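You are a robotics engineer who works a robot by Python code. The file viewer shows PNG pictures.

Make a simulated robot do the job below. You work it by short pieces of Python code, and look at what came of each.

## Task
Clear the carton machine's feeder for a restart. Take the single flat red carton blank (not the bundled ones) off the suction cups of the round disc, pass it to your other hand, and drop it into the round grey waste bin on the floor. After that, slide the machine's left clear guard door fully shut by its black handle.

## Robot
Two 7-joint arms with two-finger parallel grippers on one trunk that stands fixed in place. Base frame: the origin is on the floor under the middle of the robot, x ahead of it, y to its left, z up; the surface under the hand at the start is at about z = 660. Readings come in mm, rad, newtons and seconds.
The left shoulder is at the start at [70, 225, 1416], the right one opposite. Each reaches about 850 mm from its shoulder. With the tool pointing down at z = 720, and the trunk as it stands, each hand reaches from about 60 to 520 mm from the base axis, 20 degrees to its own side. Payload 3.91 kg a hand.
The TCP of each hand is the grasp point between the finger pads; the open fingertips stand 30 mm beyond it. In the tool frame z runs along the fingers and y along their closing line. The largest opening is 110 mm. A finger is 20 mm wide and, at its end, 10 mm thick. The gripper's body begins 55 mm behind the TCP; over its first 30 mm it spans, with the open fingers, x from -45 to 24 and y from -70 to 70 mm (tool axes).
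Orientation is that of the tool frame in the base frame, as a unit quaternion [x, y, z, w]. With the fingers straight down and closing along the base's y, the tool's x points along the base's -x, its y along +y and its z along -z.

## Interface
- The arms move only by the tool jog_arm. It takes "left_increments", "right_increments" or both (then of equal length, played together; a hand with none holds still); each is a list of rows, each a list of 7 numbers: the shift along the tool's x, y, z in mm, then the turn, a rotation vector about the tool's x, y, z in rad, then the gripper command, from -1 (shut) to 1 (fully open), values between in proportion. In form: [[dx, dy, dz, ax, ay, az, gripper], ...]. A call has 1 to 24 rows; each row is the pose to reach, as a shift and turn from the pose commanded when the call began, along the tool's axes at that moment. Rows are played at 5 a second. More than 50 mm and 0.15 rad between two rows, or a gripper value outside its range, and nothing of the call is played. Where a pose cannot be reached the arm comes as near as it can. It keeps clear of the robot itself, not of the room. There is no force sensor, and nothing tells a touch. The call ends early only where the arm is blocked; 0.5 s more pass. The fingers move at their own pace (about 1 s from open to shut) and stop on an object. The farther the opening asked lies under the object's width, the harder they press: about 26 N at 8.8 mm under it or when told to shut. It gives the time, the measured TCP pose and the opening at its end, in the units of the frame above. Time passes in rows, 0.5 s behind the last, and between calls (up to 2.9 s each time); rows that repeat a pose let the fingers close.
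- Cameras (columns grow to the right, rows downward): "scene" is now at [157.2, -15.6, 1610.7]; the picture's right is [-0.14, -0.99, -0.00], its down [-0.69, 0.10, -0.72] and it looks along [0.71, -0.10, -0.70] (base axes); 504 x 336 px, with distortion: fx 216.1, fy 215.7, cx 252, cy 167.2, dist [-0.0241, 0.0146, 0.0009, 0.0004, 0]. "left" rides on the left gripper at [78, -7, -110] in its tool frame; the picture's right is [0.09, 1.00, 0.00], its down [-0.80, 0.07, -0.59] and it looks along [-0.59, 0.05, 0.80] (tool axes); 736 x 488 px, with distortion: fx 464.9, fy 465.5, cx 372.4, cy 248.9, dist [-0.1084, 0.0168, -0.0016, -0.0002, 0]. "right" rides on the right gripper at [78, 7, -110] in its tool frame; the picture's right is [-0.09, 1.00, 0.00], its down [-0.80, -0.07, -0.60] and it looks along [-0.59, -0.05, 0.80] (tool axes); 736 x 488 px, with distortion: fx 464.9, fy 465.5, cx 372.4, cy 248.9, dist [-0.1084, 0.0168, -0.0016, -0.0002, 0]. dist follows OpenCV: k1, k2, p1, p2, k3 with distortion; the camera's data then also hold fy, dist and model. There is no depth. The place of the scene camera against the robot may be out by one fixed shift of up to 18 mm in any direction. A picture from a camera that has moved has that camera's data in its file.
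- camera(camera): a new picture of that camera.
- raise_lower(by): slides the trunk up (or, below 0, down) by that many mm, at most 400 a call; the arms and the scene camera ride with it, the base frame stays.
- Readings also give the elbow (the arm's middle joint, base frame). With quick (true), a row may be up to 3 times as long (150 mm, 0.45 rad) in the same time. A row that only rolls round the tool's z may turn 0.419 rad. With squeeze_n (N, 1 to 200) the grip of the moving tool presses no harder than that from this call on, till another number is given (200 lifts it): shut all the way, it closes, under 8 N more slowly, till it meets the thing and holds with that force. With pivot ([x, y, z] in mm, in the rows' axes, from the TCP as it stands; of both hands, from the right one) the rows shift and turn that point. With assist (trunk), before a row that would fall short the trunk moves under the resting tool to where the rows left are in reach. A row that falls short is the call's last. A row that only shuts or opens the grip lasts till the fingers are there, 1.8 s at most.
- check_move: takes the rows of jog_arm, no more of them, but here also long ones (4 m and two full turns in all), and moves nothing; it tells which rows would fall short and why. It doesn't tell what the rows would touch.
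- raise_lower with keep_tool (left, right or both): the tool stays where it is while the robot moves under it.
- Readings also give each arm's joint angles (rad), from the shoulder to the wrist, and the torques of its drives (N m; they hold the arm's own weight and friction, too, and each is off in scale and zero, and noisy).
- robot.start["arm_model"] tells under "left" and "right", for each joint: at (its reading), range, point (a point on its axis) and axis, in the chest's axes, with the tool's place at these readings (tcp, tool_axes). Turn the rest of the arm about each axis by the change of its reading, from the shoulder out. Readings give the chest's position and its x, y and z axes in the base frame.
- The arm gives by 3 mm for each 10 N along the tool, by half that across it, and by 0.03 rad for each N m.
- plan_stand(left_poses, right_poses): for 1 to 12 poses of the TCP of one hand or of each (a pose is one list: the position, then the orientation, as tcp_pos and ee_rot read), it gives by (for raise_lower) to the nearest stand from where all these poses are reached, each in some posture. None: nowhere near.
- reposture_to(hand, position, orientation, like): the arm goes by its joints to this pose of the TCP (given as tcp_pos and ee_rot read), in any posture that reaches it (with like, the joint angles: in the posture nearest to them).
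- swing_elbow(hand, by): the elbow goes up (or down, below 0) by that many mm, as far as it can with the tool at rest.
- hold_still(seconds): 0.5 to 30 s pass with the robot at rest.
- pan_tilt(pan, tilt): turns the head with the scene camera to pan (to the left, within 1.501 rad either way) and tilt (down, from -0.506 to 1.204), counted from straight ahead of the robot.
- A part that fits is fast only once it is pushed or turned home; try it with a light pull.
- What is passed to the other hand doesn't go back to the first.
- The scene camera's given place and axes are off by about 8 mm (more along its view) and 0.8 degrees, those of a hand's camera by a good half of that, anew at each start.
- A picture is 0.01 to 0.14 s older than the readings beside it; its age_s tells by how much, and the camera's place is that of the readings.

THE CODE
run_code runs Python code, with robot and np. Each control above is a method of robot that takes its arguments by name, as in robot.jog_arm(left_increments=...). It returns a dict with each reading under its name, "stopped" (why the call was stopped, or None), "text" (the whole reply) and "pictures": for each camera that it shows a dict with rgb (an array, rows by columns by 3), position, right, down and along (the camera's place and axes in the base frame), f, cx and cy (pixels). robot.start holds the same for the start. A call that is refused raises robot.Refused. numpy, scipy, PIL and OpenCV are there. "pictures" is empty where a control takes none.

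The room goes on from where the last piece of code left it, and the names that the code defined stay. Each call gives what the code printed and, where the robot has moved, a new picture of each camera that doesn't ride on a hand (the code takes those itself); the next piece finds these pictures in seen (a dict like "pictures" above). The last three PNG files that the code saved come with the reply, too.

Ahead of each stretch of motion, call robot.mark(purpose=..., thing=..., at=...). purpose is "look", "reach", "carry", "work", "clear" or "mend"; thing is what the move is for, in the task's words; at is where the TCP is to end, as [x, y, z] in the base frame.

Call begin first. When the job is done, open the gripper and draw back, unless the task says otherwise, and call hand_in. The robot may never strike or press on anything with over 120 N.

Request:
begin()

```text
The code runs in /workdir/runs/start0.
clock: 0.0
left_tcp_pos: [540.4, 223.0, 1411.5]
left_ee_rot: [0.0, 1.0, 0.002, 0.0]
left_finger_gap: 110.2
left_joint angles: [2.543, 0.319, -2.456, 1.307, -1.461, 0.974, 2.183]
left_joint torques: [17.29, -1.72, 4.23, -4.98, 0.06, 0.0, -0.22]
left_elbow: [243.9, 307.5, 1646.9]
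right_tcp_pos: [358.5, -478.9, 1411.0]
right_ee_rot: [-0.001, 1.0, 0.001, -0.002]
right_finger_gap: 110.2
right_joint angles: [0.119, 2.478, -0.103, 1.721, -1.464, 0.899, 1.667]
right_joint torques: [5.98, 9.73, 4.72, -5.35, 0.0, 0.0, 0.01]
right_elbow: [58.4, -412.3, 1651.7]
trunk travel left (down, up): [-911.0, 29.0]
chest position: [4.8, -2.0, 1415.4]
chest axes: [[1.0, 0.0, -0.0035], [0.0, 1.0, 0.001], [0.0035, -0.001, 1.0]]
head pan, tilt: [-0.136, 0.77]
at 0 s; pictures: scene
```

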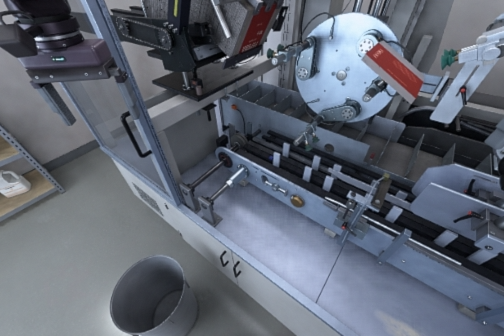

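```python
import numpy as np, cv2
from PIL import Image
print(robot.start.keys())
for k,v in robot.start.items():
    if k not in('pictures',): print(k, v)
P={}
for c in ['scene','left','right']:
    r=robot.camera(camera=c)
    p=r['pictures'][c]; P[c]=p
    print(c,{k:v for k,v in p.items() if k!='rgb'})
    im=Image.fromarray(p['rgb'])
    s=3 if c=='scene' else 2
    im.resize((im.width*s,im.height*s),Image.LANCZOS).save(f'{c}0.png')
```

```text
dict_keys(['stopped', 'text', 'clock', 'left_tcp_pos', 'left_ee_rot', 'left_finger_gap', 'left_joint angles', 'left_joint torques', 'left_elbow', 'right_tcp_pos', 'right_ee_rot', 'right_finger_gap', 'right_joint angles', 'right_joint torques', 'right_elbow', 'trunk travel left (down, up)', 'chest position', 'chest axes', 'head pan, tilt', 'pictures', 'arm_model'])
stopped None
text clock: 0.0
left_tcp_pos: [540.4, 223.0, 1411.5]
left_ee_rot: [0.0, 1.0, 0.002, 0.0]
left_finger_gap: 110.2
left_joint angles: [2.543, 0.319, -2.456, 1.307, -1.461, 0.974, 2.183]
left_joint torques: [17.29, -1.72, 4.23, -4.98, 0.06, 0.0, -0.22]
left_elbow: [243.9, 307.5, 1646.9]
right_tcp_pos: [358.5, -478.9, 1411.0]
right_ee_rot: [-0.001, 1.0, 0.001, -0.002]
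right_finger_gap: 110.2
right_joint angles: [0.119, 2.478, -0.103, 1.721, -1.464, 0.899, 1.667]
right_joint torques: [5.98, 9.73, 4.72, -5.35, 0.0, 0.0, 0.01]
right_elbow: [58.4, -412.3, 1651.7]
trunk travel left (down, up): [-911.0, 29.0]
chest position: [4.8, -2.0, 1415.4]
chest axes: [[1.0, 0.0, -0.0035], [0.0, 1.0, 0.001], [0.0035, -0.001, 1.0]]
head pan, tilt: [-0.136, 0.77]
clock 0.0
left_tcp_pos [540.4, 223.0, 1411.5]
left_ee_rot [0.0, 1.0, 0.002, 0.0]
left_finger_gap 110.2
left_joint angles [2.543, 0.319, -2.456, 1.307, -1.461, 0.974, 2.183]
left_joint torques [17.29, -1.72, 4.23, -4.98, 0.06, 0.0, -0.22]
left_elbow [243.9, 307.5, 1646.9]
right_tcp_pos [358.5, -478.9, 1411.0]
right_ee_rot [-0.001, 1.0, 0.001, -0.002]
right_finger_gap 110.2
right_joint angles [0.119, 2.478, -0.103, 1.721, -1.464, 0.899, 1.667]
right_joint torques [5.98, 9.73, 4.72, -5.35, 0.0, 0.0, 0.01]
right_elbow [58.4, -412.3, 1651.7]
trunk travel left (down, up) [-911.0, 29.0]
chest position [4.8, -2.0, 1415.4]
chest axes [[1.0, 0.0, -0.0035], [0.0, 1.0, 0.001], [0.0035, -0.001, 1.0]]
head pan, tilt [-0.136, 0.77]
arm_model {'left': {'at': [2.54347, 0.31922, -2.45585, 1.30743, -1.46154, 0.97337, 2.18393], 'range': [[-1.15192, 2.96706], [-0.40143, 2.56563], [-2.56563, 2.56563], [0.03491, 2.51327], [-1.46608, 1.46608], [-2.00713, 2.00713], [-3.00197, 3.00197]], 'point': [[65.1, 156.5, 0.3], [65.1, 226.5, 0.2], [113.0, 254.8, 70.9], [239.7, 308.8, 230.7], [492.6, 175.8, 231.7], [528.6, 226.5, 189.8], [529.1, 226.5, 134.8]], 'axis': [[0.0, -1.0, 0.001], [-0.8284, 0.0006, 0.5602], [-0.5319, -0.3146, -0.7862], [0.3885, 0.7343, -0.5567], [-0.3177, -0.4603, -0.829], [-0.8174, 0.576, -0.0065], [-0.0076, 0.0006, 1.0]], 'slides': [False, False, False, False, False, False, False], 'tcp': [530.1, 226.4, -0.2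], 'tool_axes': [[-1.0, 0.0008, -0.0076], [0.0008, 1.0, -0.0006], [0.0076, -0.0006, -1.0]]}, 'right': {'at': [0.11833, 2.47907, -0.1035, 1.72177, -1.46398, 0.89832, 1.66644], 'range': [[-1.15192, 2.96706], [-0.40143, 2.56563], [-2.56563, 2.56563], [0.03491, 2.51327], [-1.46608, 1.46608], [-2.00713, 2.00713], [-3.00197, 3.00197]], 'point': [[65.1, -153.5, 0.6], [65.1, -223.5, 0.7], [56.5, -278.8, 71.1], [56.3, -409.4, 236.8], [341.8, -418.5, 235.2], [347.7, -476.9, 188.5], [348.0, -476.9, 133.5]], 'axis': [[0.0, -1.0, 0.001], [-0.9926, -0.0001, -0.1215], [-0.0958, -0.6143, 0.7832], [0.0283, 0.7849, 0.619], [0.0549, -0.6196, 0.783], [0.9954, 0.0955, 0.0058], [0.0059, -0.0007, -1.0]], 'slides': [False, False, False, False, False, False, False], 'tcp': [348.8, -477.0, -1.5], 'tool_axes': [[-1.0, -0.0001, -0.0059], [-0.0001, 1.0, -0.0007], [0.0059, -0.0007, -1.0]]}}
scene {'position': array([ 157.2,  -15.6, 1610.7]), 'right': array([-1.356e-01, -9.908e-01, -6.000e-04]), 'down': array([-0.692 ,  0.0951, -0.7156]), 'along': array([ 0.7091, -0.0967, -0.6985]), 'f': 216.1, 'cx': 252.0, 'cy': 167.2, 'fy': 215.7, 'dist': array([-0.0241,  0.0146,  0.0009,  0.0004,  0.    ]), 'model': 'radial', 'age_s': 0.027}
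left {'position': array([ 462.9,  216.7, 1522.3]), 'right': array([-0.0868,  0.9962,  0.0016]), 'down': array([0.8007, 0.0687, 0.5952]), 'along': array([ 0.5928,  0.0529, -0.8035]), 'f': 464.9, 'cx': 372.4, 'cy': 248.9, 'fy': 465.5, 'dist': array([-0.1084,  0.0168, -0.0016, -0.0002,  0.    ]), 'model': 'radial', 'age_s': 0.029}
right {'position': array([ 279.9, -473.1, 1520.3]), 'right': array([8.87e-02, 9.96e-01, 8.00e-04]), 'down': array([ 0.8008, -0.0717,  0.5946]), 'along': array([ 0.5923, -0.0522, -0.804 ]), 'f': 464.9, 'cx': 372.4, 'cy': 248.9, 'fy': 465.5, 'dist': array([-0.1084,  0.0168, -0.0016, -0.0002,  0.    ]), 'model': 'radial', 'age_s': 0.016}
at 0 s; pictures: scene0.png, left0.png, right0.png
```

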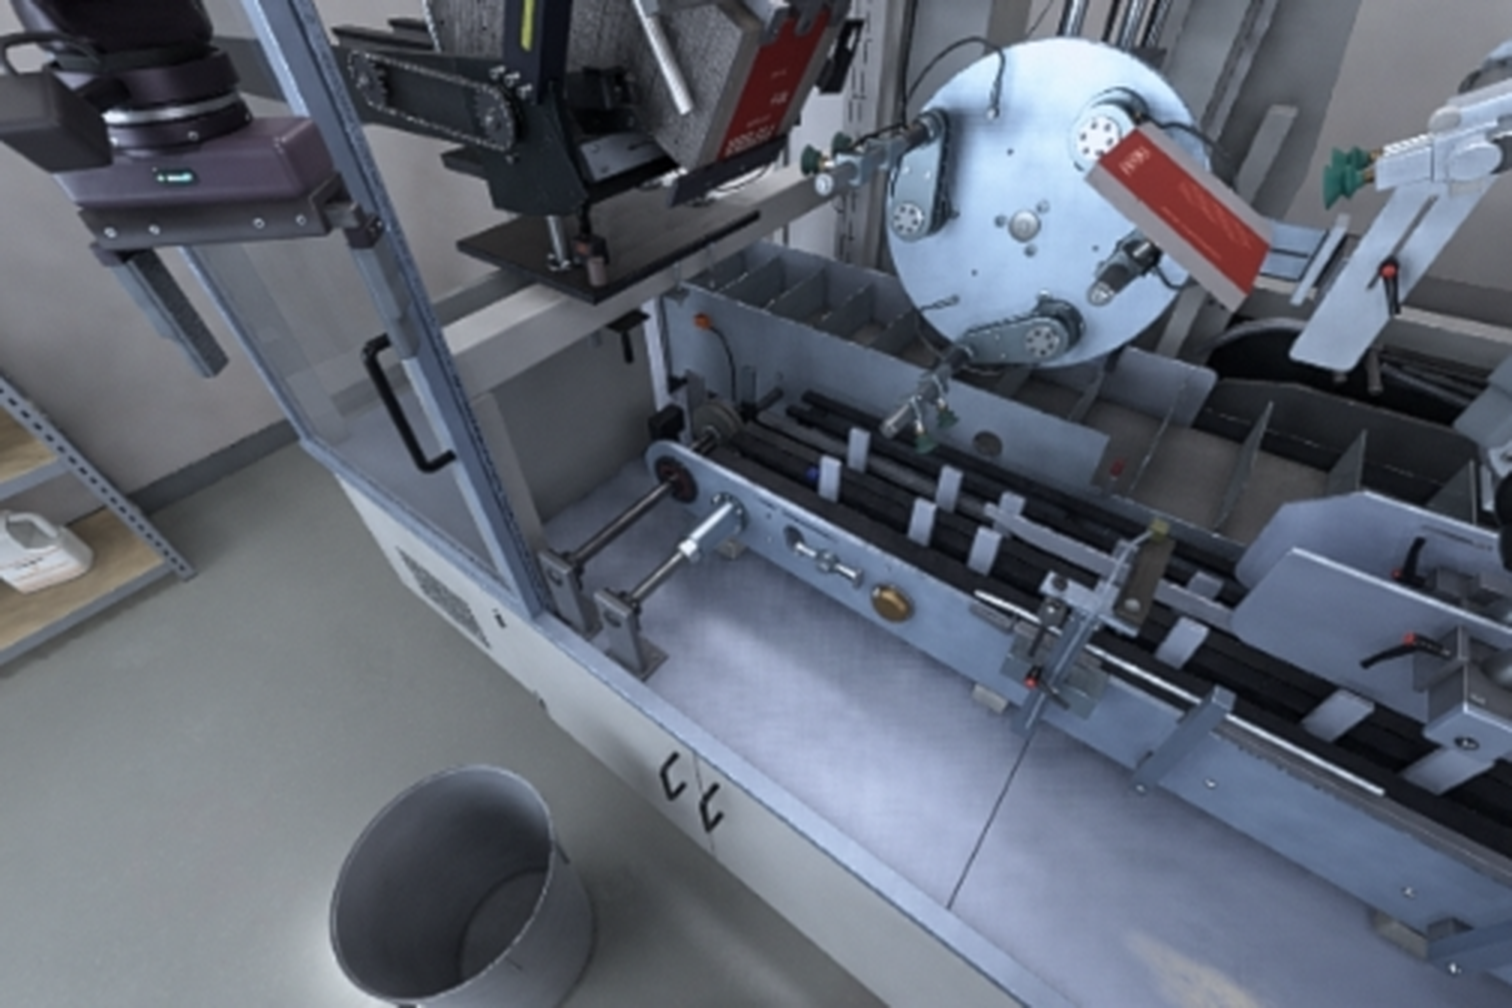

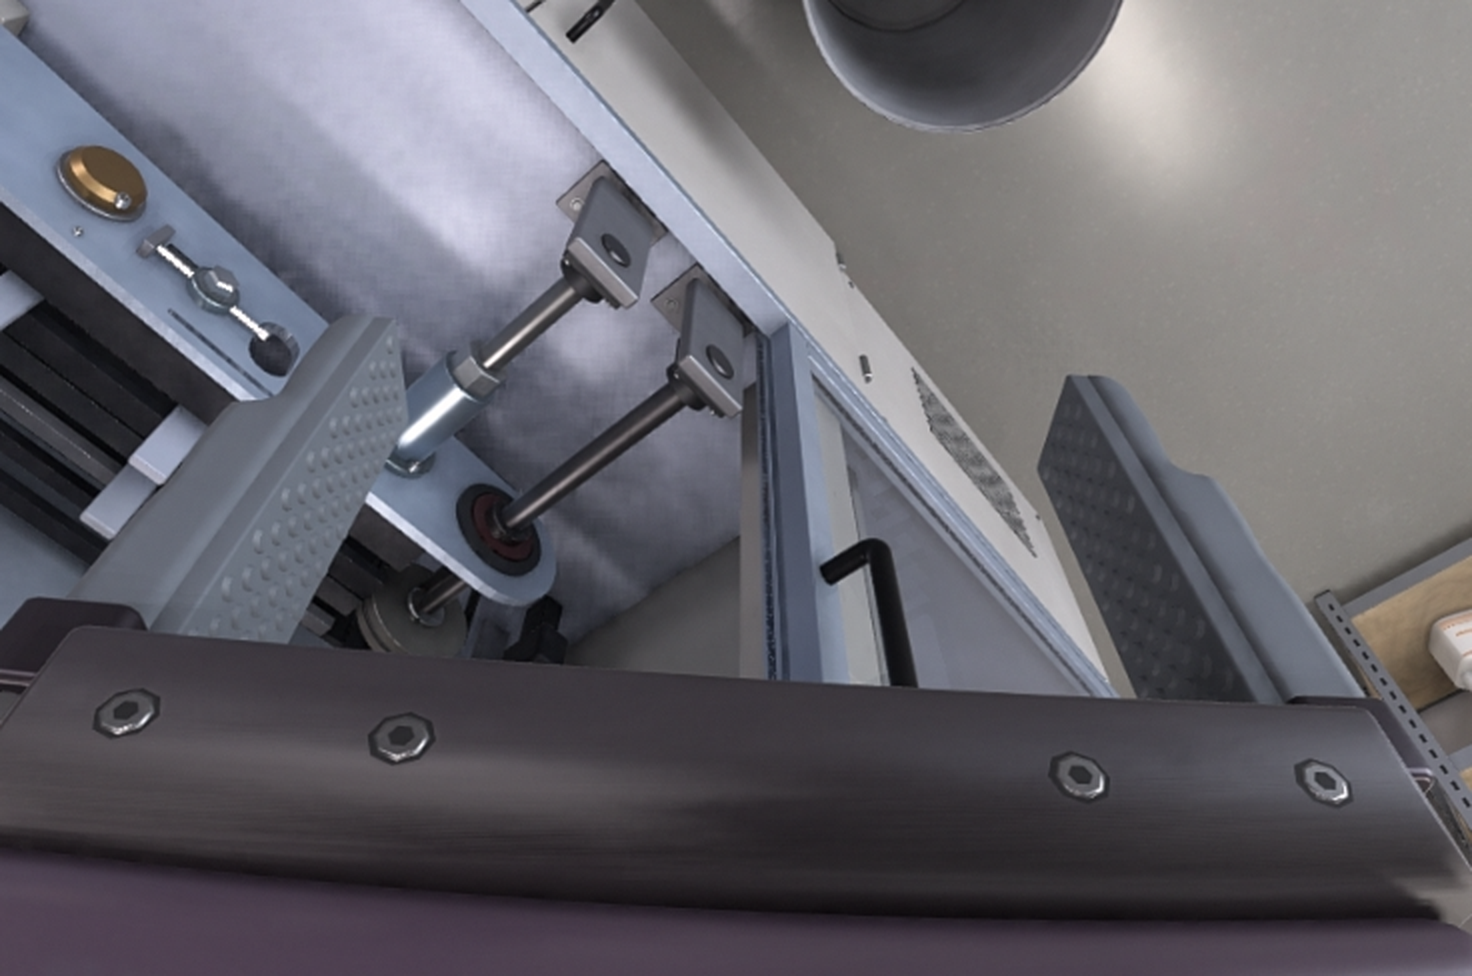

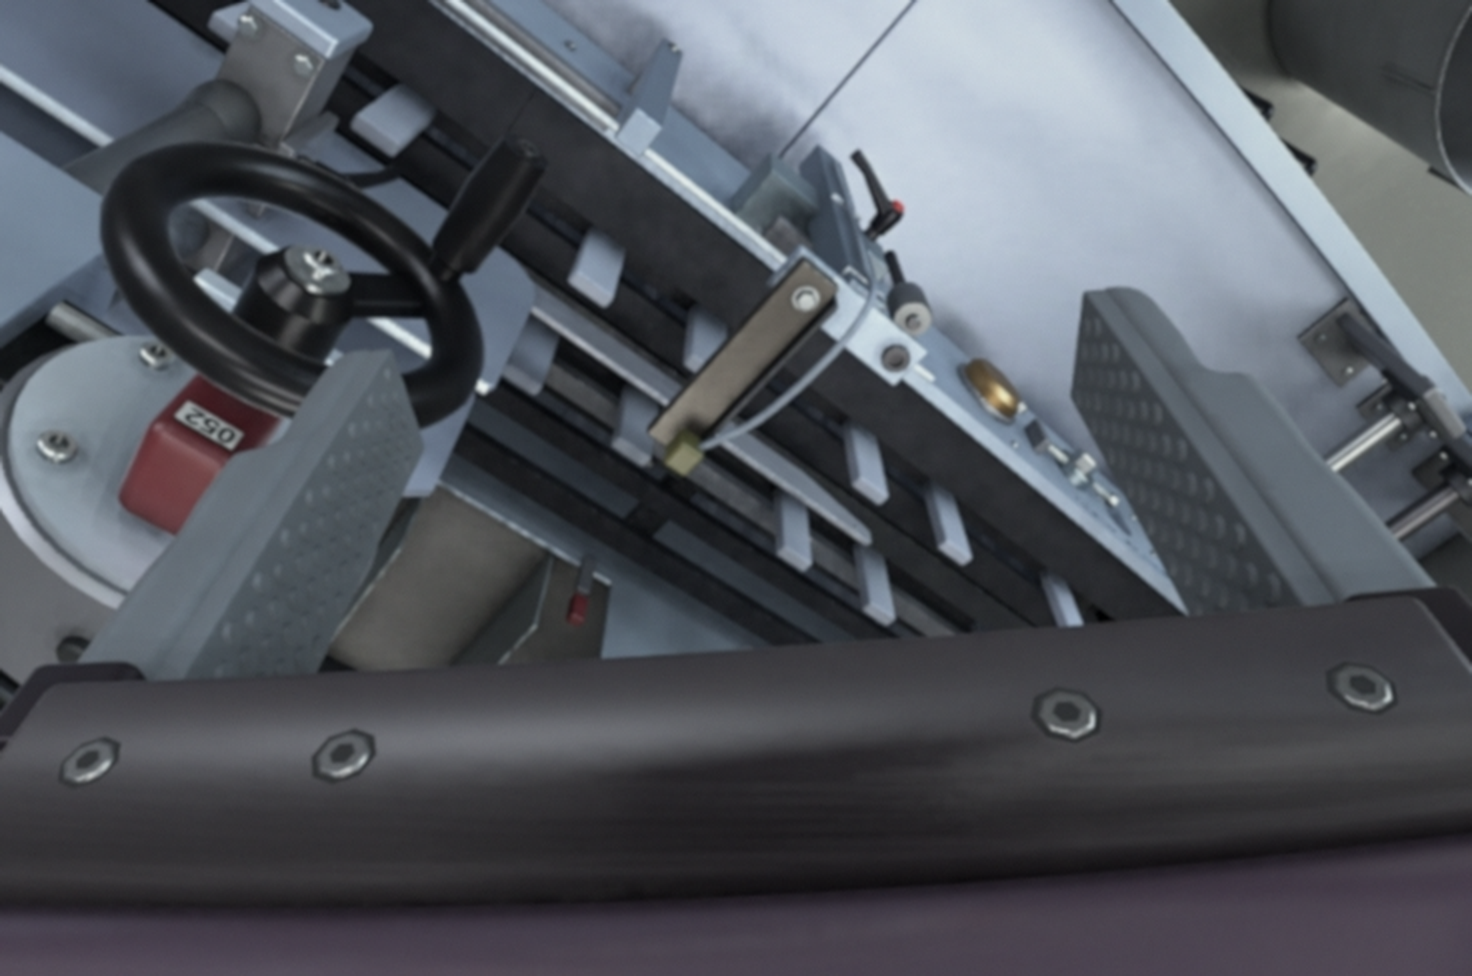

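```python
from scipy.spatial.transform import Rotation as Rot
def K(p): return np.array([[p['f'],0,p['cx']],[0,p.get('fy',p['f']),p['cy']],[0,0,1.]])
def RC(p):
    M=np.array([p['right'],p['down'],p['along']],float)
    u,s,vt=np.linalg.svd(M); return u@vt
def ray(p,u,v):
    x=cv2.undistortPointsIter(np.array([[[u,v]]],float),K(p),np.array(p['dist'],float),None,None,(3,50,1e-10))[0,0]
    d=RC(p).T@np.array([x[0],x[1],1]); return np.array(p['position'],float), d/np.linalg.norm(d)
def proj(p,X):
    X=np.atleast_2d(np.array(X,float)); Xc=(X-p['position'])@RC(p).T
    return cv2.projectPoints(Xc,np.zeros(3),np.zeros(3),K(p),np.array(p['dist'],float))[0][:,0]
def onz(p,u,v,z):
    o,d=ray(p,u,v); return o+d*(z-o[2])/d[2]
def onplane(p,u,v,n,c):
    o,d=ray(p,u,v); n=np.array(n,float); return o+d*(c-n@o)/(n@d)
def tri(obs):
    A=np.zeros((3,3));b=np.zeros(3);R=[]
    for p,u,v in obs:
        o,d=ray(p,u,v);M=np.eye(3)-np.outer(d,d);A+=M;b+=M@o;R.append((o,M))
    X=np.linalg.solve(A,b); return X,[round(float(np.linalg.norm(M@(X-o))),1) for o,M in R]
def save(p,name,s=3,box=None,grid=0):
    im=Image.fromarray(p['rgb'])
    x0=y0=0
    if box: im=im.crop(box); x0,y0=box[:2]
    im=im.resize((im.width*s,im.height*s),Image.BICUBIC)
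    if grid:
        a=np.array(im)
        for x in range((x0//grid+1)*grid,x0+im.width//s,grid):
            X=int((x-x0+0.5)*s); cv2.line(a,(X,0),(X,8),(255,255,0),1); cv2.putText(a,str(x),(X-12,22),0,0.45,(255,255,0),1)
        for y in range((y0//grid+1)*grid,y0+im.height//s,grid):
            Y=int((y-y0+0.5)*s); cv2.line(a,(0,Y),(8,Y),(255,255,0),1); cv2.putText(a,str(y),(10,Y+4),0,0.45,(255,255,0),1)
        im=Image.fromarray(a)
    im.save(name)
def cam(c): return robot.camera(camera=c)['pictures'][c]
np.set_printoptions(precision=3,suppress=True)
S0=P['scene'];L0=P['left'];R0=P['right']
robot.mark(purpose='look',thing='red carton blank on the disc',at=[358.5,-478.9,1411.0])
r=robot.pan_tilt(pan=-0.72,tilt=0.42)
print(r['text'])
S1=cam('scene'); print({k:v for k,v in S1.items() if k!='rgb'})
save(S1,'s1.png',3)
```

```text
clock: 1.4
left_tcp_pos: [540.5, 223.0, 1411.2]
left_ee_rot: [0.001, 1.0, 0.002, 0.0]
left_finger_gap: 110.2
left_joint angles: [2.543, 0.318, -2.456, 1.307, -1.463, 0.974, 2.183]
left_joint torques: [16.91, -1.0, 3.55, -5.21, 0.04, -0.08, -0.25]
left_elbow: [249.1, 305.3, 1646.3]
right_tcp_pos: [358.3, -478.9, 1411.1]
right_ee_rot: [-0.001, 1.0, 0.001, -0.002]
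right_finger_gap: 110.2
right_joint angles: [0.117, 2.48, -0.105, 1.721, -1.464, 0.901, 1.665]
right_joint torques: [6.24, 9.63, 4.8, -5.67, -0.03, 0.0, -0.02]
right_elbow: [58.4, -412.3, 1651.7]
trunk travel left (down, up): [-911.0, 29.0]
chest position: [4.8, -1.9, 1415.4]
chest axes: [[1.0, 0.0, -0.0035], [0.0, 1.0, 0.001], [0.0035, -0.001, 1.0]]
head pan, tilt: [-0.723, 0.419]
{'position': array([ 144.6,  -80. , 1649.8]), 'right': array([-0.661, -0.75 ,  0.002]), 'down': array([-0.309,  0.27 , -0.912]), 'along': array([ 0.684, -0.603, -0.41 ]), 'f': 216.1, 'cx': 252.0, 'cy': 167.2, 'fy': 215.7, 'dist': array([-0.024,  0.015,  0.001,  0.   ,  0.   ]), 'model': 'radial', 'age_s': 0.014}
at 1 s; pictures: scene, s1.png
```

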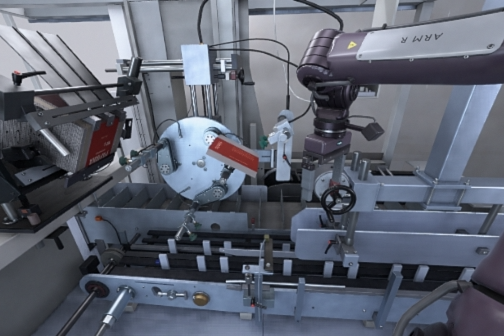

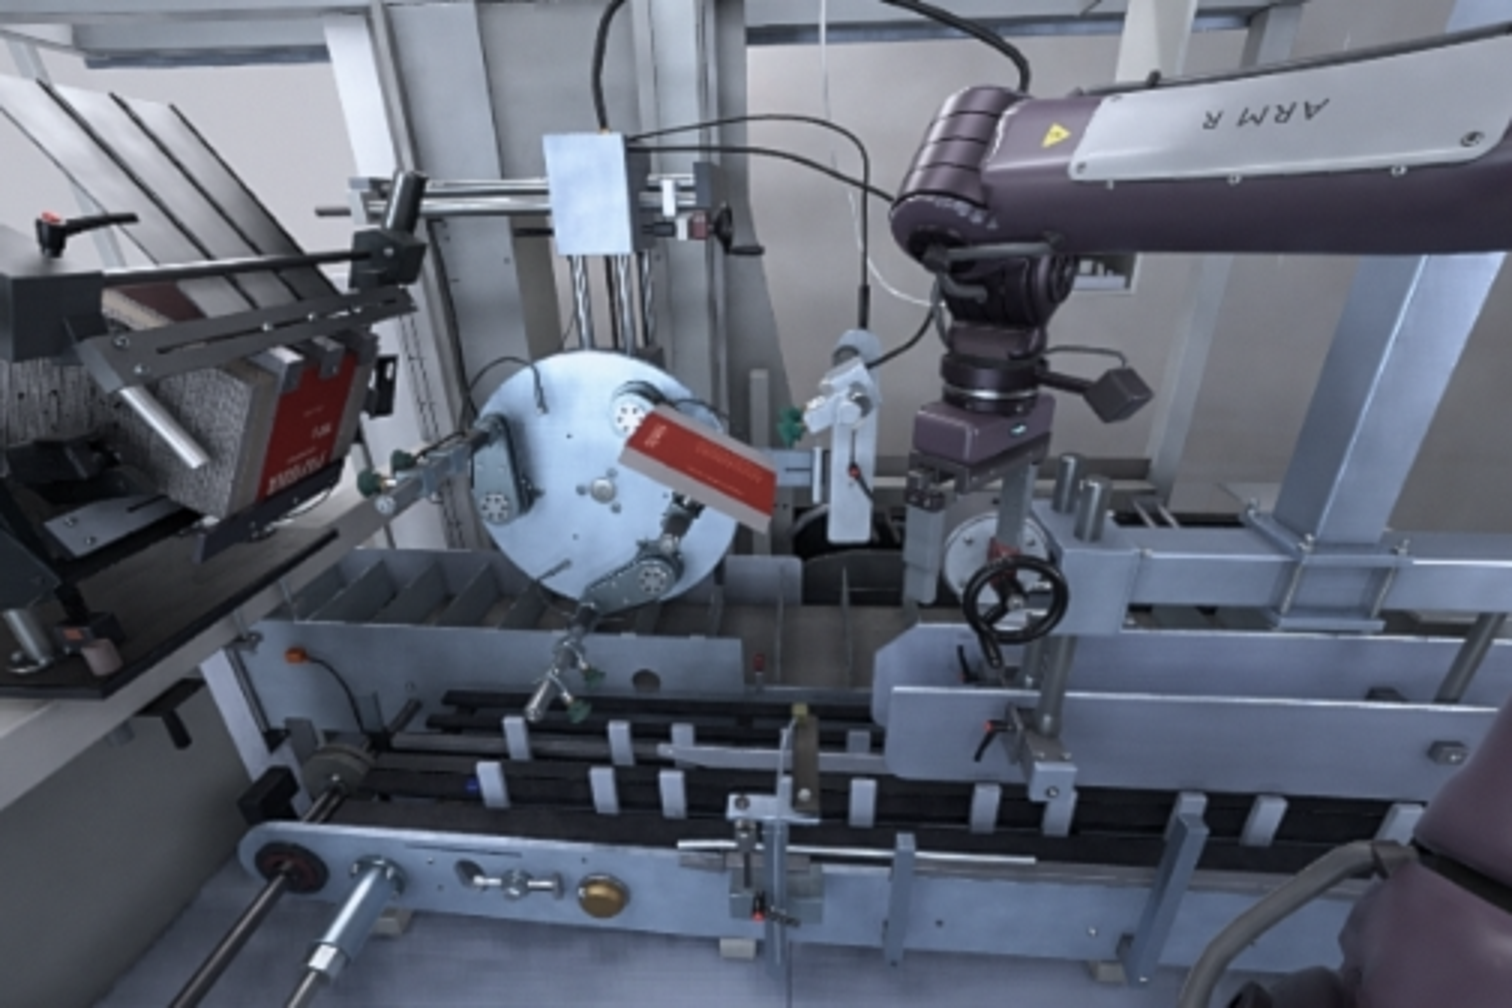

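```python
save(S0,'a.png',10,(345,20,465,125),10)
save(S1,'b.png',10,(190,110,310,210),10)
```

```text
at 1 s; pictures: a.png, b.png
```

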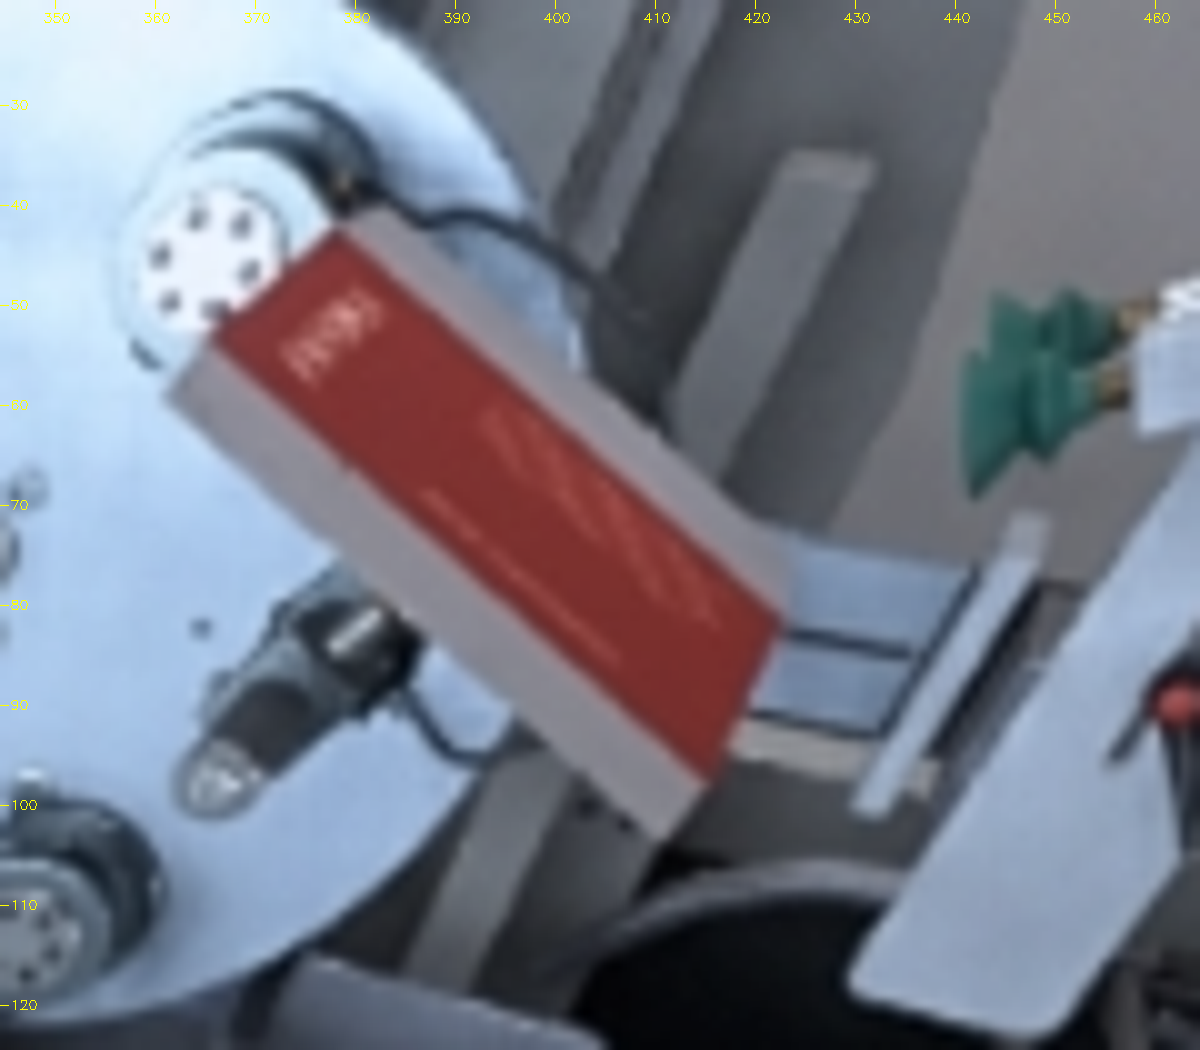

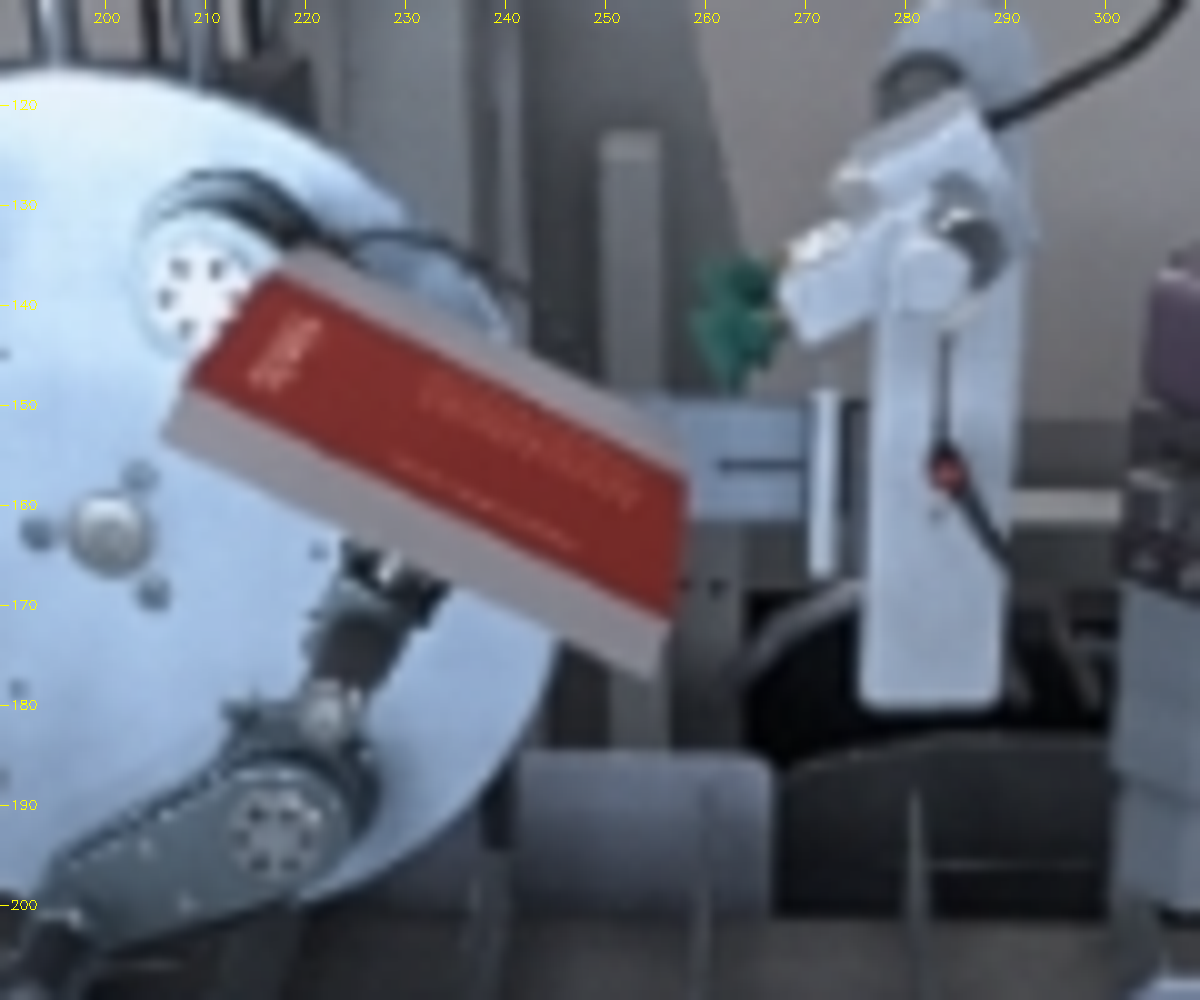

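```python
pr={'NL':((361.0,59.3),(205.5,153)),'NR':((411.0,103.7),(255,177.7)),'rNL':((365.7,53.8),(208.1,148)),'rNR':((415.3,98.2),(256.5,171.7)),'rFR':((422.8,81.7),(258.3,157.5)),'rFL':((378.3,42.3),(217,136.7)),'FL':((382,39.8),(219.8,134.3)),
'hub':((340.8,74.5),(200.3,162.6)),'shaft':((366,97.3),(222,181)),'lever':((462.3,89.8),(284,156.7)),'brass':((297,200.5),(200.2,298.5))}
for k,(a,b) in pr.items():
    print(k,*tri([(S0,*a),(S1,*b)]))
# brass with hand cams
print(tri([(S0,297,200.5),(L0,102/2,183/2),(R0,990/2,388/2)]))
print('handle low',tri([(S0,452/3,457/3),(L0,826/2,574/2)]))
print('handle low corner',tri([(S0,428/3,467/3),(L0,876/2,549/2)]))
print('door corner',tri([(S0,533/3,617/3),(L0,792/2,324/2)]))
```

```text
NL [ 727.261 -392.878 1412.569] [4.4, 4.4]
NR [ 599.721 -489.082 1341.513] [5.2, 5.2]
rNL [ 745.191 -413.487 1420.149] [4.7, 4.7]
rNR [ 632.869 -526.842 1338.397] [4.3, 4.3]
rFR [ 720.76  -615.54  1341.397] [5.5, 5.5]
rFL [ 838.377 -506.723 1421.266] [6.4, 6.4]
FL [ 863.559 -535.274 1420.693] [7.2, 7.2]
hub [1019.073 -516.841 1252.965] [6.9, 6.9]
shaft [ 676.537 -414.326 1325.493] [5.6, 5.6]
lever [ 693.349 -737.892 1321.006] [5.2, 5.2]
brass [ 712.986 -299.178  817.537] [5.8, 5.8]
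(array([ 721.608, -292.9  ,  799.298]), [13.3, 7.4, 11.2])
handle low (array([ 888.136,  310.241, 1031.588]), [2.0, 2.0])
handle low corner (array([ 861.242,  337.624, 1036.856]), [5.5, 5.5])
door corner (array([889.218, 297.115, 645.346]), [8.7, 8.7])
at 1 s; pictures: none, as the robot has not moved
```

```python
robot.mark(purpose='look',thing='left guard door and waste bin',at=[540.5,223.0,1411.2])
r=robot.pan_tilt(pan=0.30,tilt=0.95)
S2=cam('scene'); print({k:v for k,v in S2.items() if k!='rgb'})
save(S2,'s2.png',3)
```

```text
{'position': array([ 140.9,   24.7, 1593.6]), 'right': array([ 0.295, -0.955, -0.002]), 'down': array([-0.779, -0.239, -0.58 ]), 'along': array([ 0.553,  0.173, -0.815]), 'f': 216.1, 'cx': 252.0, 'cy': 167.2, 'fy': 215.7, 'dist': array([-0.024,  0.015,  0.001,  0.   ,  0.   ]), 'model': 'radial', 'age_s': 0.023}
at 3 s; pictures: scene, s2.png
```

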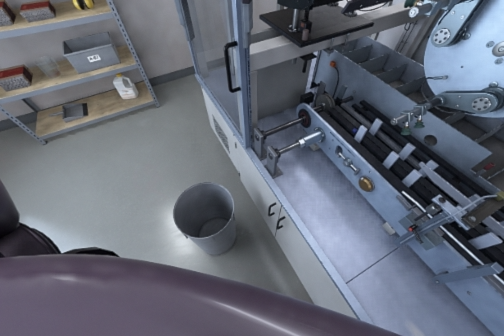

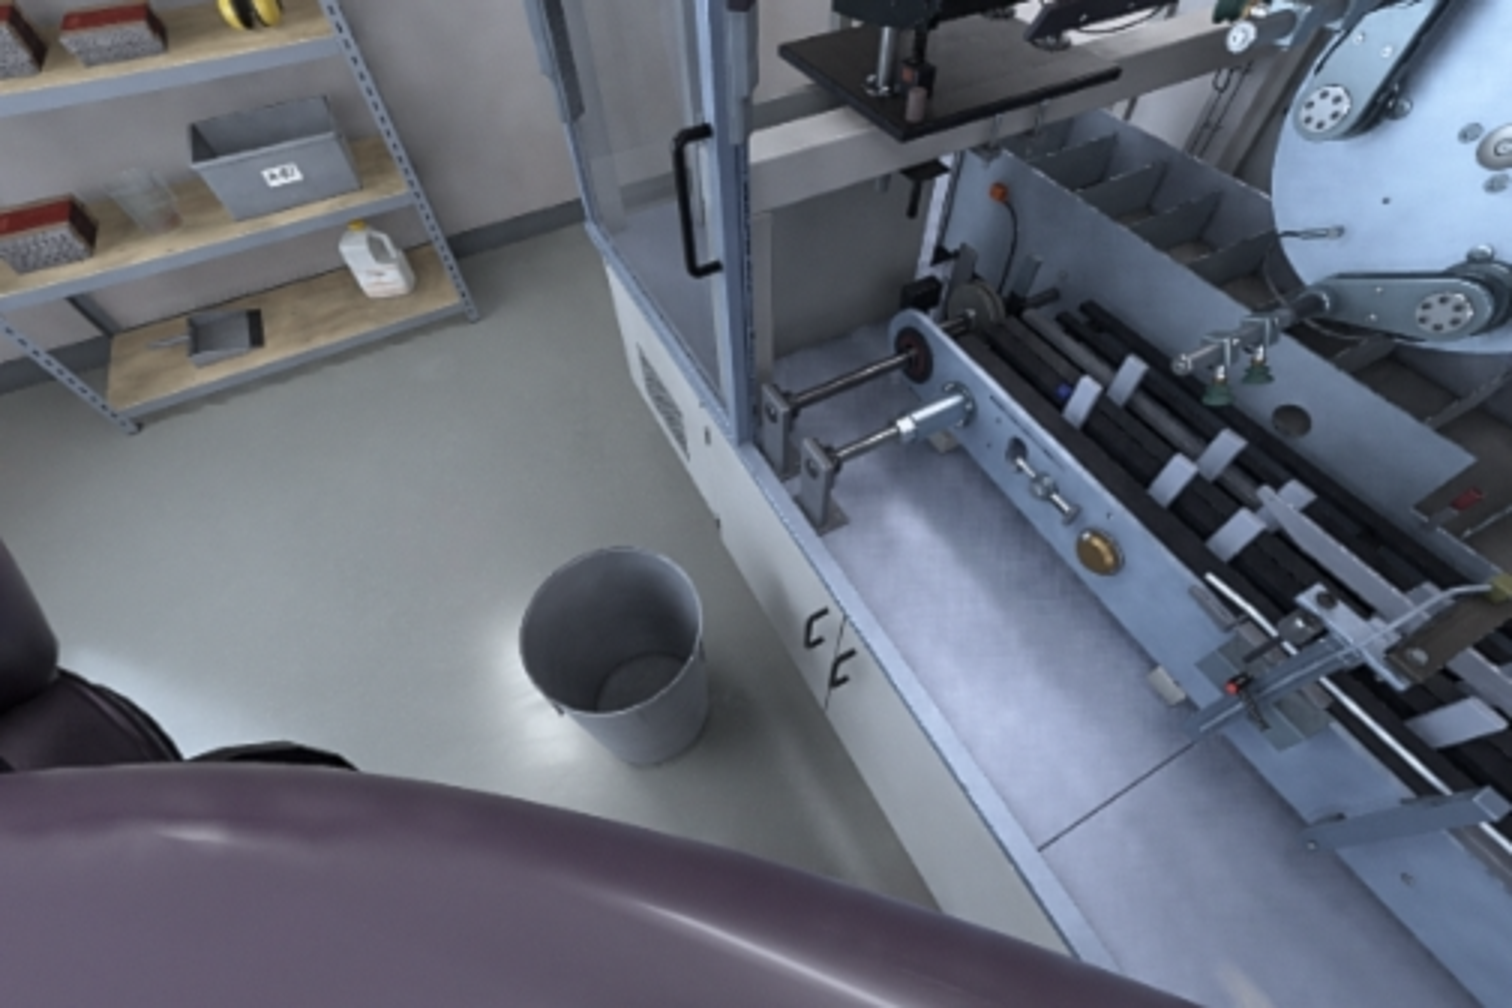

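```python
robot.mark(purpose='look',thing='end of the guard door track',at=[358.5,-478.9,1411.0])
r=robot.pan_tilt(pan=-1.45,tilt=0.75)
S3=cam('scene'); print({k:v for k,v in S3.items() if k!='rgb'})
save(S3,'s3.png',3)
```

```text
{'position': array([  68.2, -104.6, 1612.8]), 'right': array([-0.993, -0.122,  0.003]), 'down': array([-0.086,  0.679, -0.729]), 'along': array([ 0.087, -0.724, -0.684]), 'f': 216.1, 'cx': 252.0, 'cy': 167.2, 'fy': 215.7, 'dist': array([-0.024,  0.015,  0.001,  0.   ,  0.   ]), 'model': 'radial', 'age_s': 0.022}
at 5 s; pictures: scene, s3.png
```

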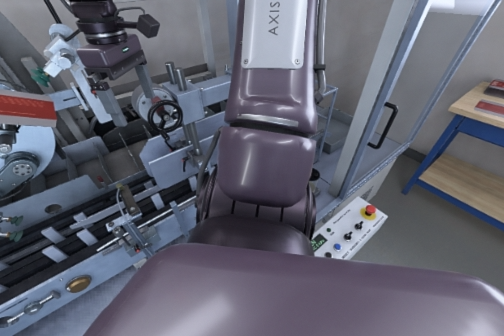

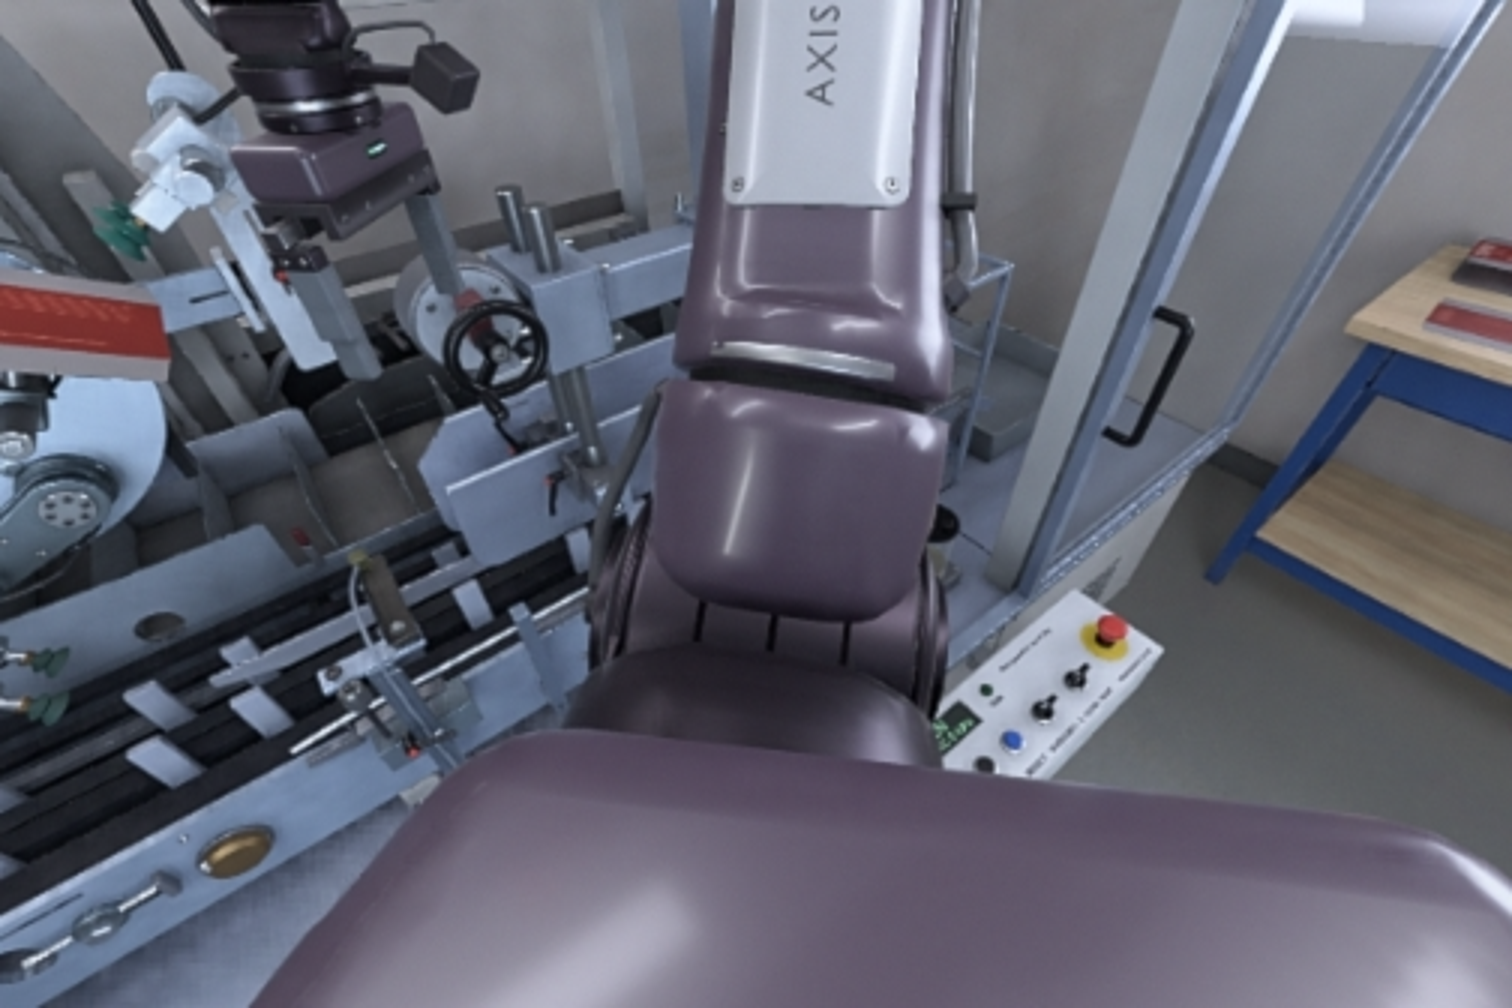

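```python
robot.mark(purpose='look',thing='top rail of the guard door',at=[358.5,-478.9,1411.0])
r=robot.pan_tilt(pan=-0.35,tilt=-0.12)
S4=cam('scene'); print({k:v for k,v in S4.items() if k!='rgb'})
save(S4,'s4.png',3)
```

```text
{'position': array([ 163.6,  -41.3, 1714.2]), 'right': array([-0.344, -0.939,  0.   ]), 'down': array([ 0.109, -0.04 , -0.993]), 'along': array([ 0.933, -0.341,  0.116]), 'f': 216.1, 'cx': 252.0, 'cy': 167.2, 'fy': 215.7, 'dist': array([-0.024,  0.015,  0.001,  0.   ,  0.   ]), 'model': 'radial', 'age_s': 0.015}
at 7 s; pictures: scene, s4.png
```

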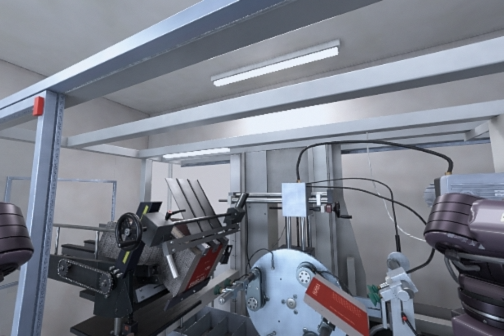

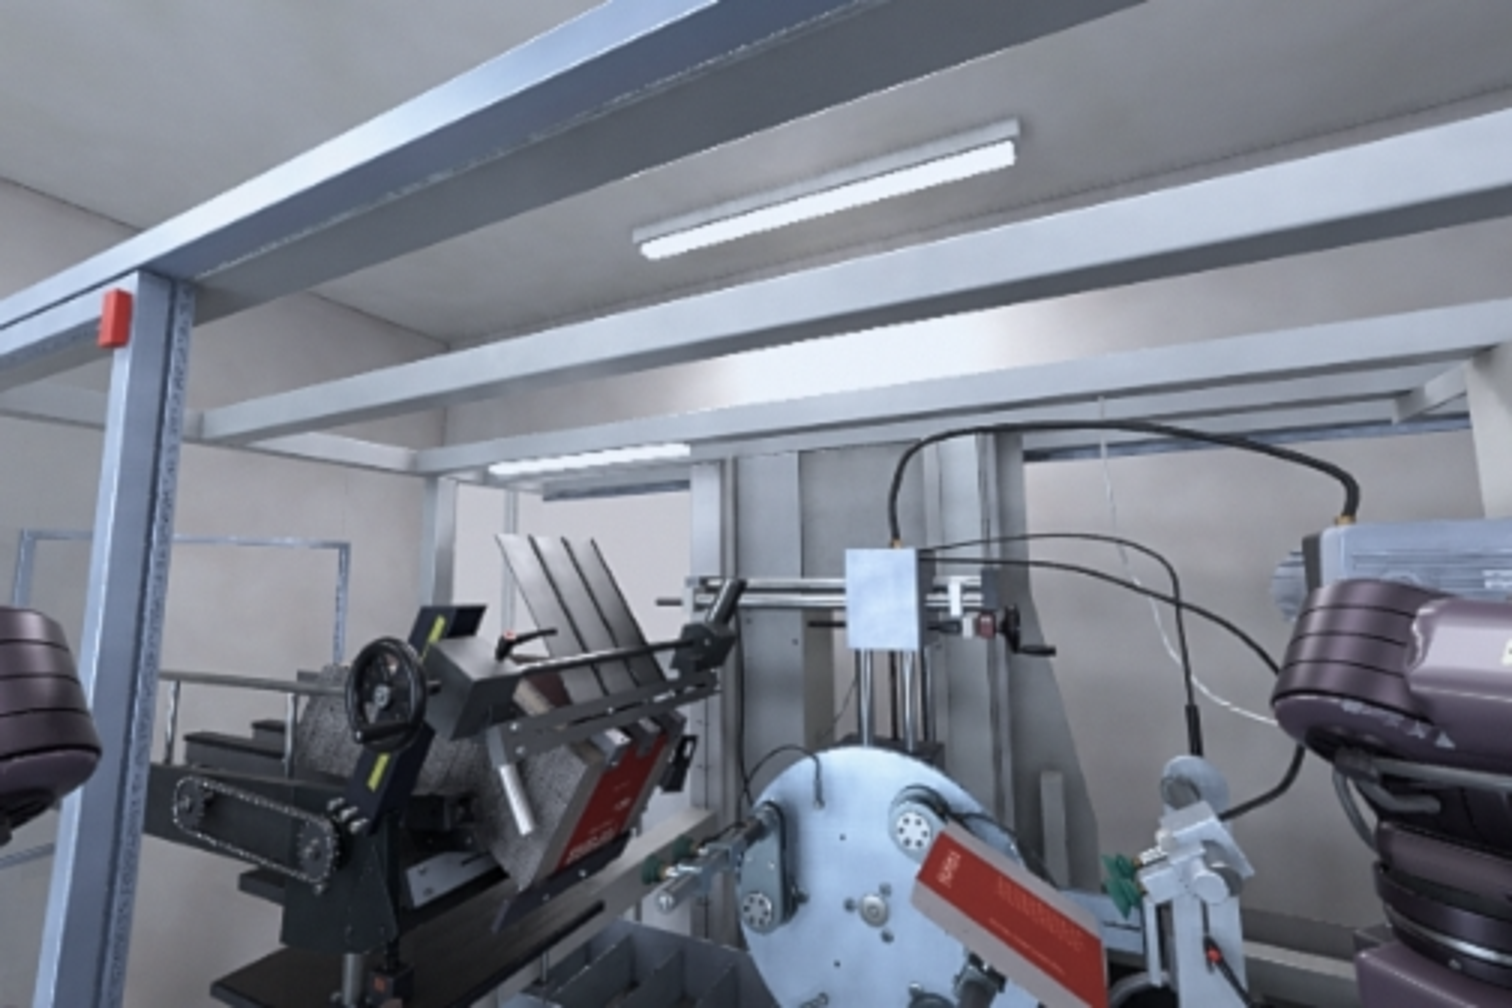

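```python
from scipy.optimize import least_squares
def warp_to(p,Rv,f=500,W=900,H=900):
    # virtual pinhole view with rotation Rv (rows right,down,along)
    uu,vv=np.meshgrid(np.arange(W),np.arange(H))
    d=np.stack([(uu-W/2)/f,(vv-H/2)/f,np.ones_like(uu,float)],-1)@Rv@RC(p).T
    ok=d[...,2]>0.2
    x=d[...,0]/np.maximum(d[...,2],.2);y=d[...,1]/np.maximum(d[...,2],.2)
    k1,k2,p1,p2,k3=p['dist'];r2=x*x+y*y;g=1+k1*r2+k2*r2*r2
    xd=x*g+2*p1*x*y+p2*(r2+2*x*x);yd=y*g+p1*(r2+2*y*y)+2*p2*x*y
    mx=(xd*p['f']+p['cx']).astype(np.float32);my=(yd*p['fy']+p['cy']).astype(np.float32)
    h,w=p['rgb'].shape[:2]
    ok&=(mx>2)&(mx<w-3)&(my>2)&(my<h-3)&(r2<3)
    im=cv2.remap(p['rgb'],mx,my,cv2.INTER_CUBIC); im[~ok]=0
    return im,mx,my,ok
def lookR(a):
    a=np.array(a,float);a/=np.linalg.norm(a);r=np.cross(a,[0,0,1]);r/=np.linalg.norm(r);return np.array([r,np.cross(a,r),a])
sift=cv2.SIFT_create(contrastThreshold=0.015)
def bil(m,pt): return cv2.getRectSubPix(m,(1,1),(float(pt[0]),float(pt[1])))[0,0]
def match(pa,pb,f=450,a=None,W=1100,H=1000,tol=0.03):
    Rv=lookR(pa['along']+pb['along'] if a is None else a)
    A=warp_to(pa,Rv,f,W,H);B=warp_to(pb,Rv,f,W,H)
    ga=cv2.cvtColor(A[0],cv2.COLOR_RGB2GRAY);gb=cv2.cvtColor(B[0],cv2.COLOR_RGB2GRAY)
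    ma=cv2.erode(A[3].astype(np.uint8),np.ones((15,15)));mb=cv2.erode(B[3].astype(np.uint8),np.ones((15,15)))
    ka,da=sift.detectAndCompute(ga,ma);kb,db=sift.detectAndCompute(gb,mb)
    out=[];seenp=set()
    for m,n in cv2.BFMatcher().knnMatch(da,db,k=2):
        if m.distance<0.7*n.distance and ka[m.queryIdx].size<14:
            qa=ka[m.queryIdx].pt;qb=kb[m.trainIdx].pt
            if qa in seenp: continue
            seenp.add(qa)
            qa=(qa[0]-.25,qa[1]-.25);qb=(qb[0]-.25,qb[1]-.25)
            ua=(bil(A[1],qa),bil(A[2],qa));ub=(bil(B[1],qb),bil(B[2],qb))
            X,res=tri([(pa,*ua),(pb,*ub)])
            dist=(X-pa['position'])@ray(pa,*ua)[1]
            if 250<dist<5000 and res[0]/dist<tol: out.append((ua,ub))
    return out
V={'S0':S0,'S1':S1,'S2':S2,'S3':S3,'S4':S4,'L0':L0,'R0':R0}
M={}
for a,b in [('S0','S1'),('S0','S2'),('S1','S2'),('S0','S3'),('S1','S3'),('S1','S4'),('S0','S4'),('S2','S3'),('S0','L0'),('S2','L0'),('S1','R0'),('S3','R0'),('S0','R0')]:
    M[a,b]=match(V[a],V[b]); print(a,b,len(M[a,b]))
```

```text
S0 S1 179
S0 S2 272
S1 S2 88
S0 S3 73
S1 S3 94
S1 S4 124
S0 S4 58
S2 S3 34
S0 L0 16
S2 L0 15
S1 R0 4
S3 R0 2
S0 R0 4
at 7 s; pictures: none, as the robot has not moved
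```

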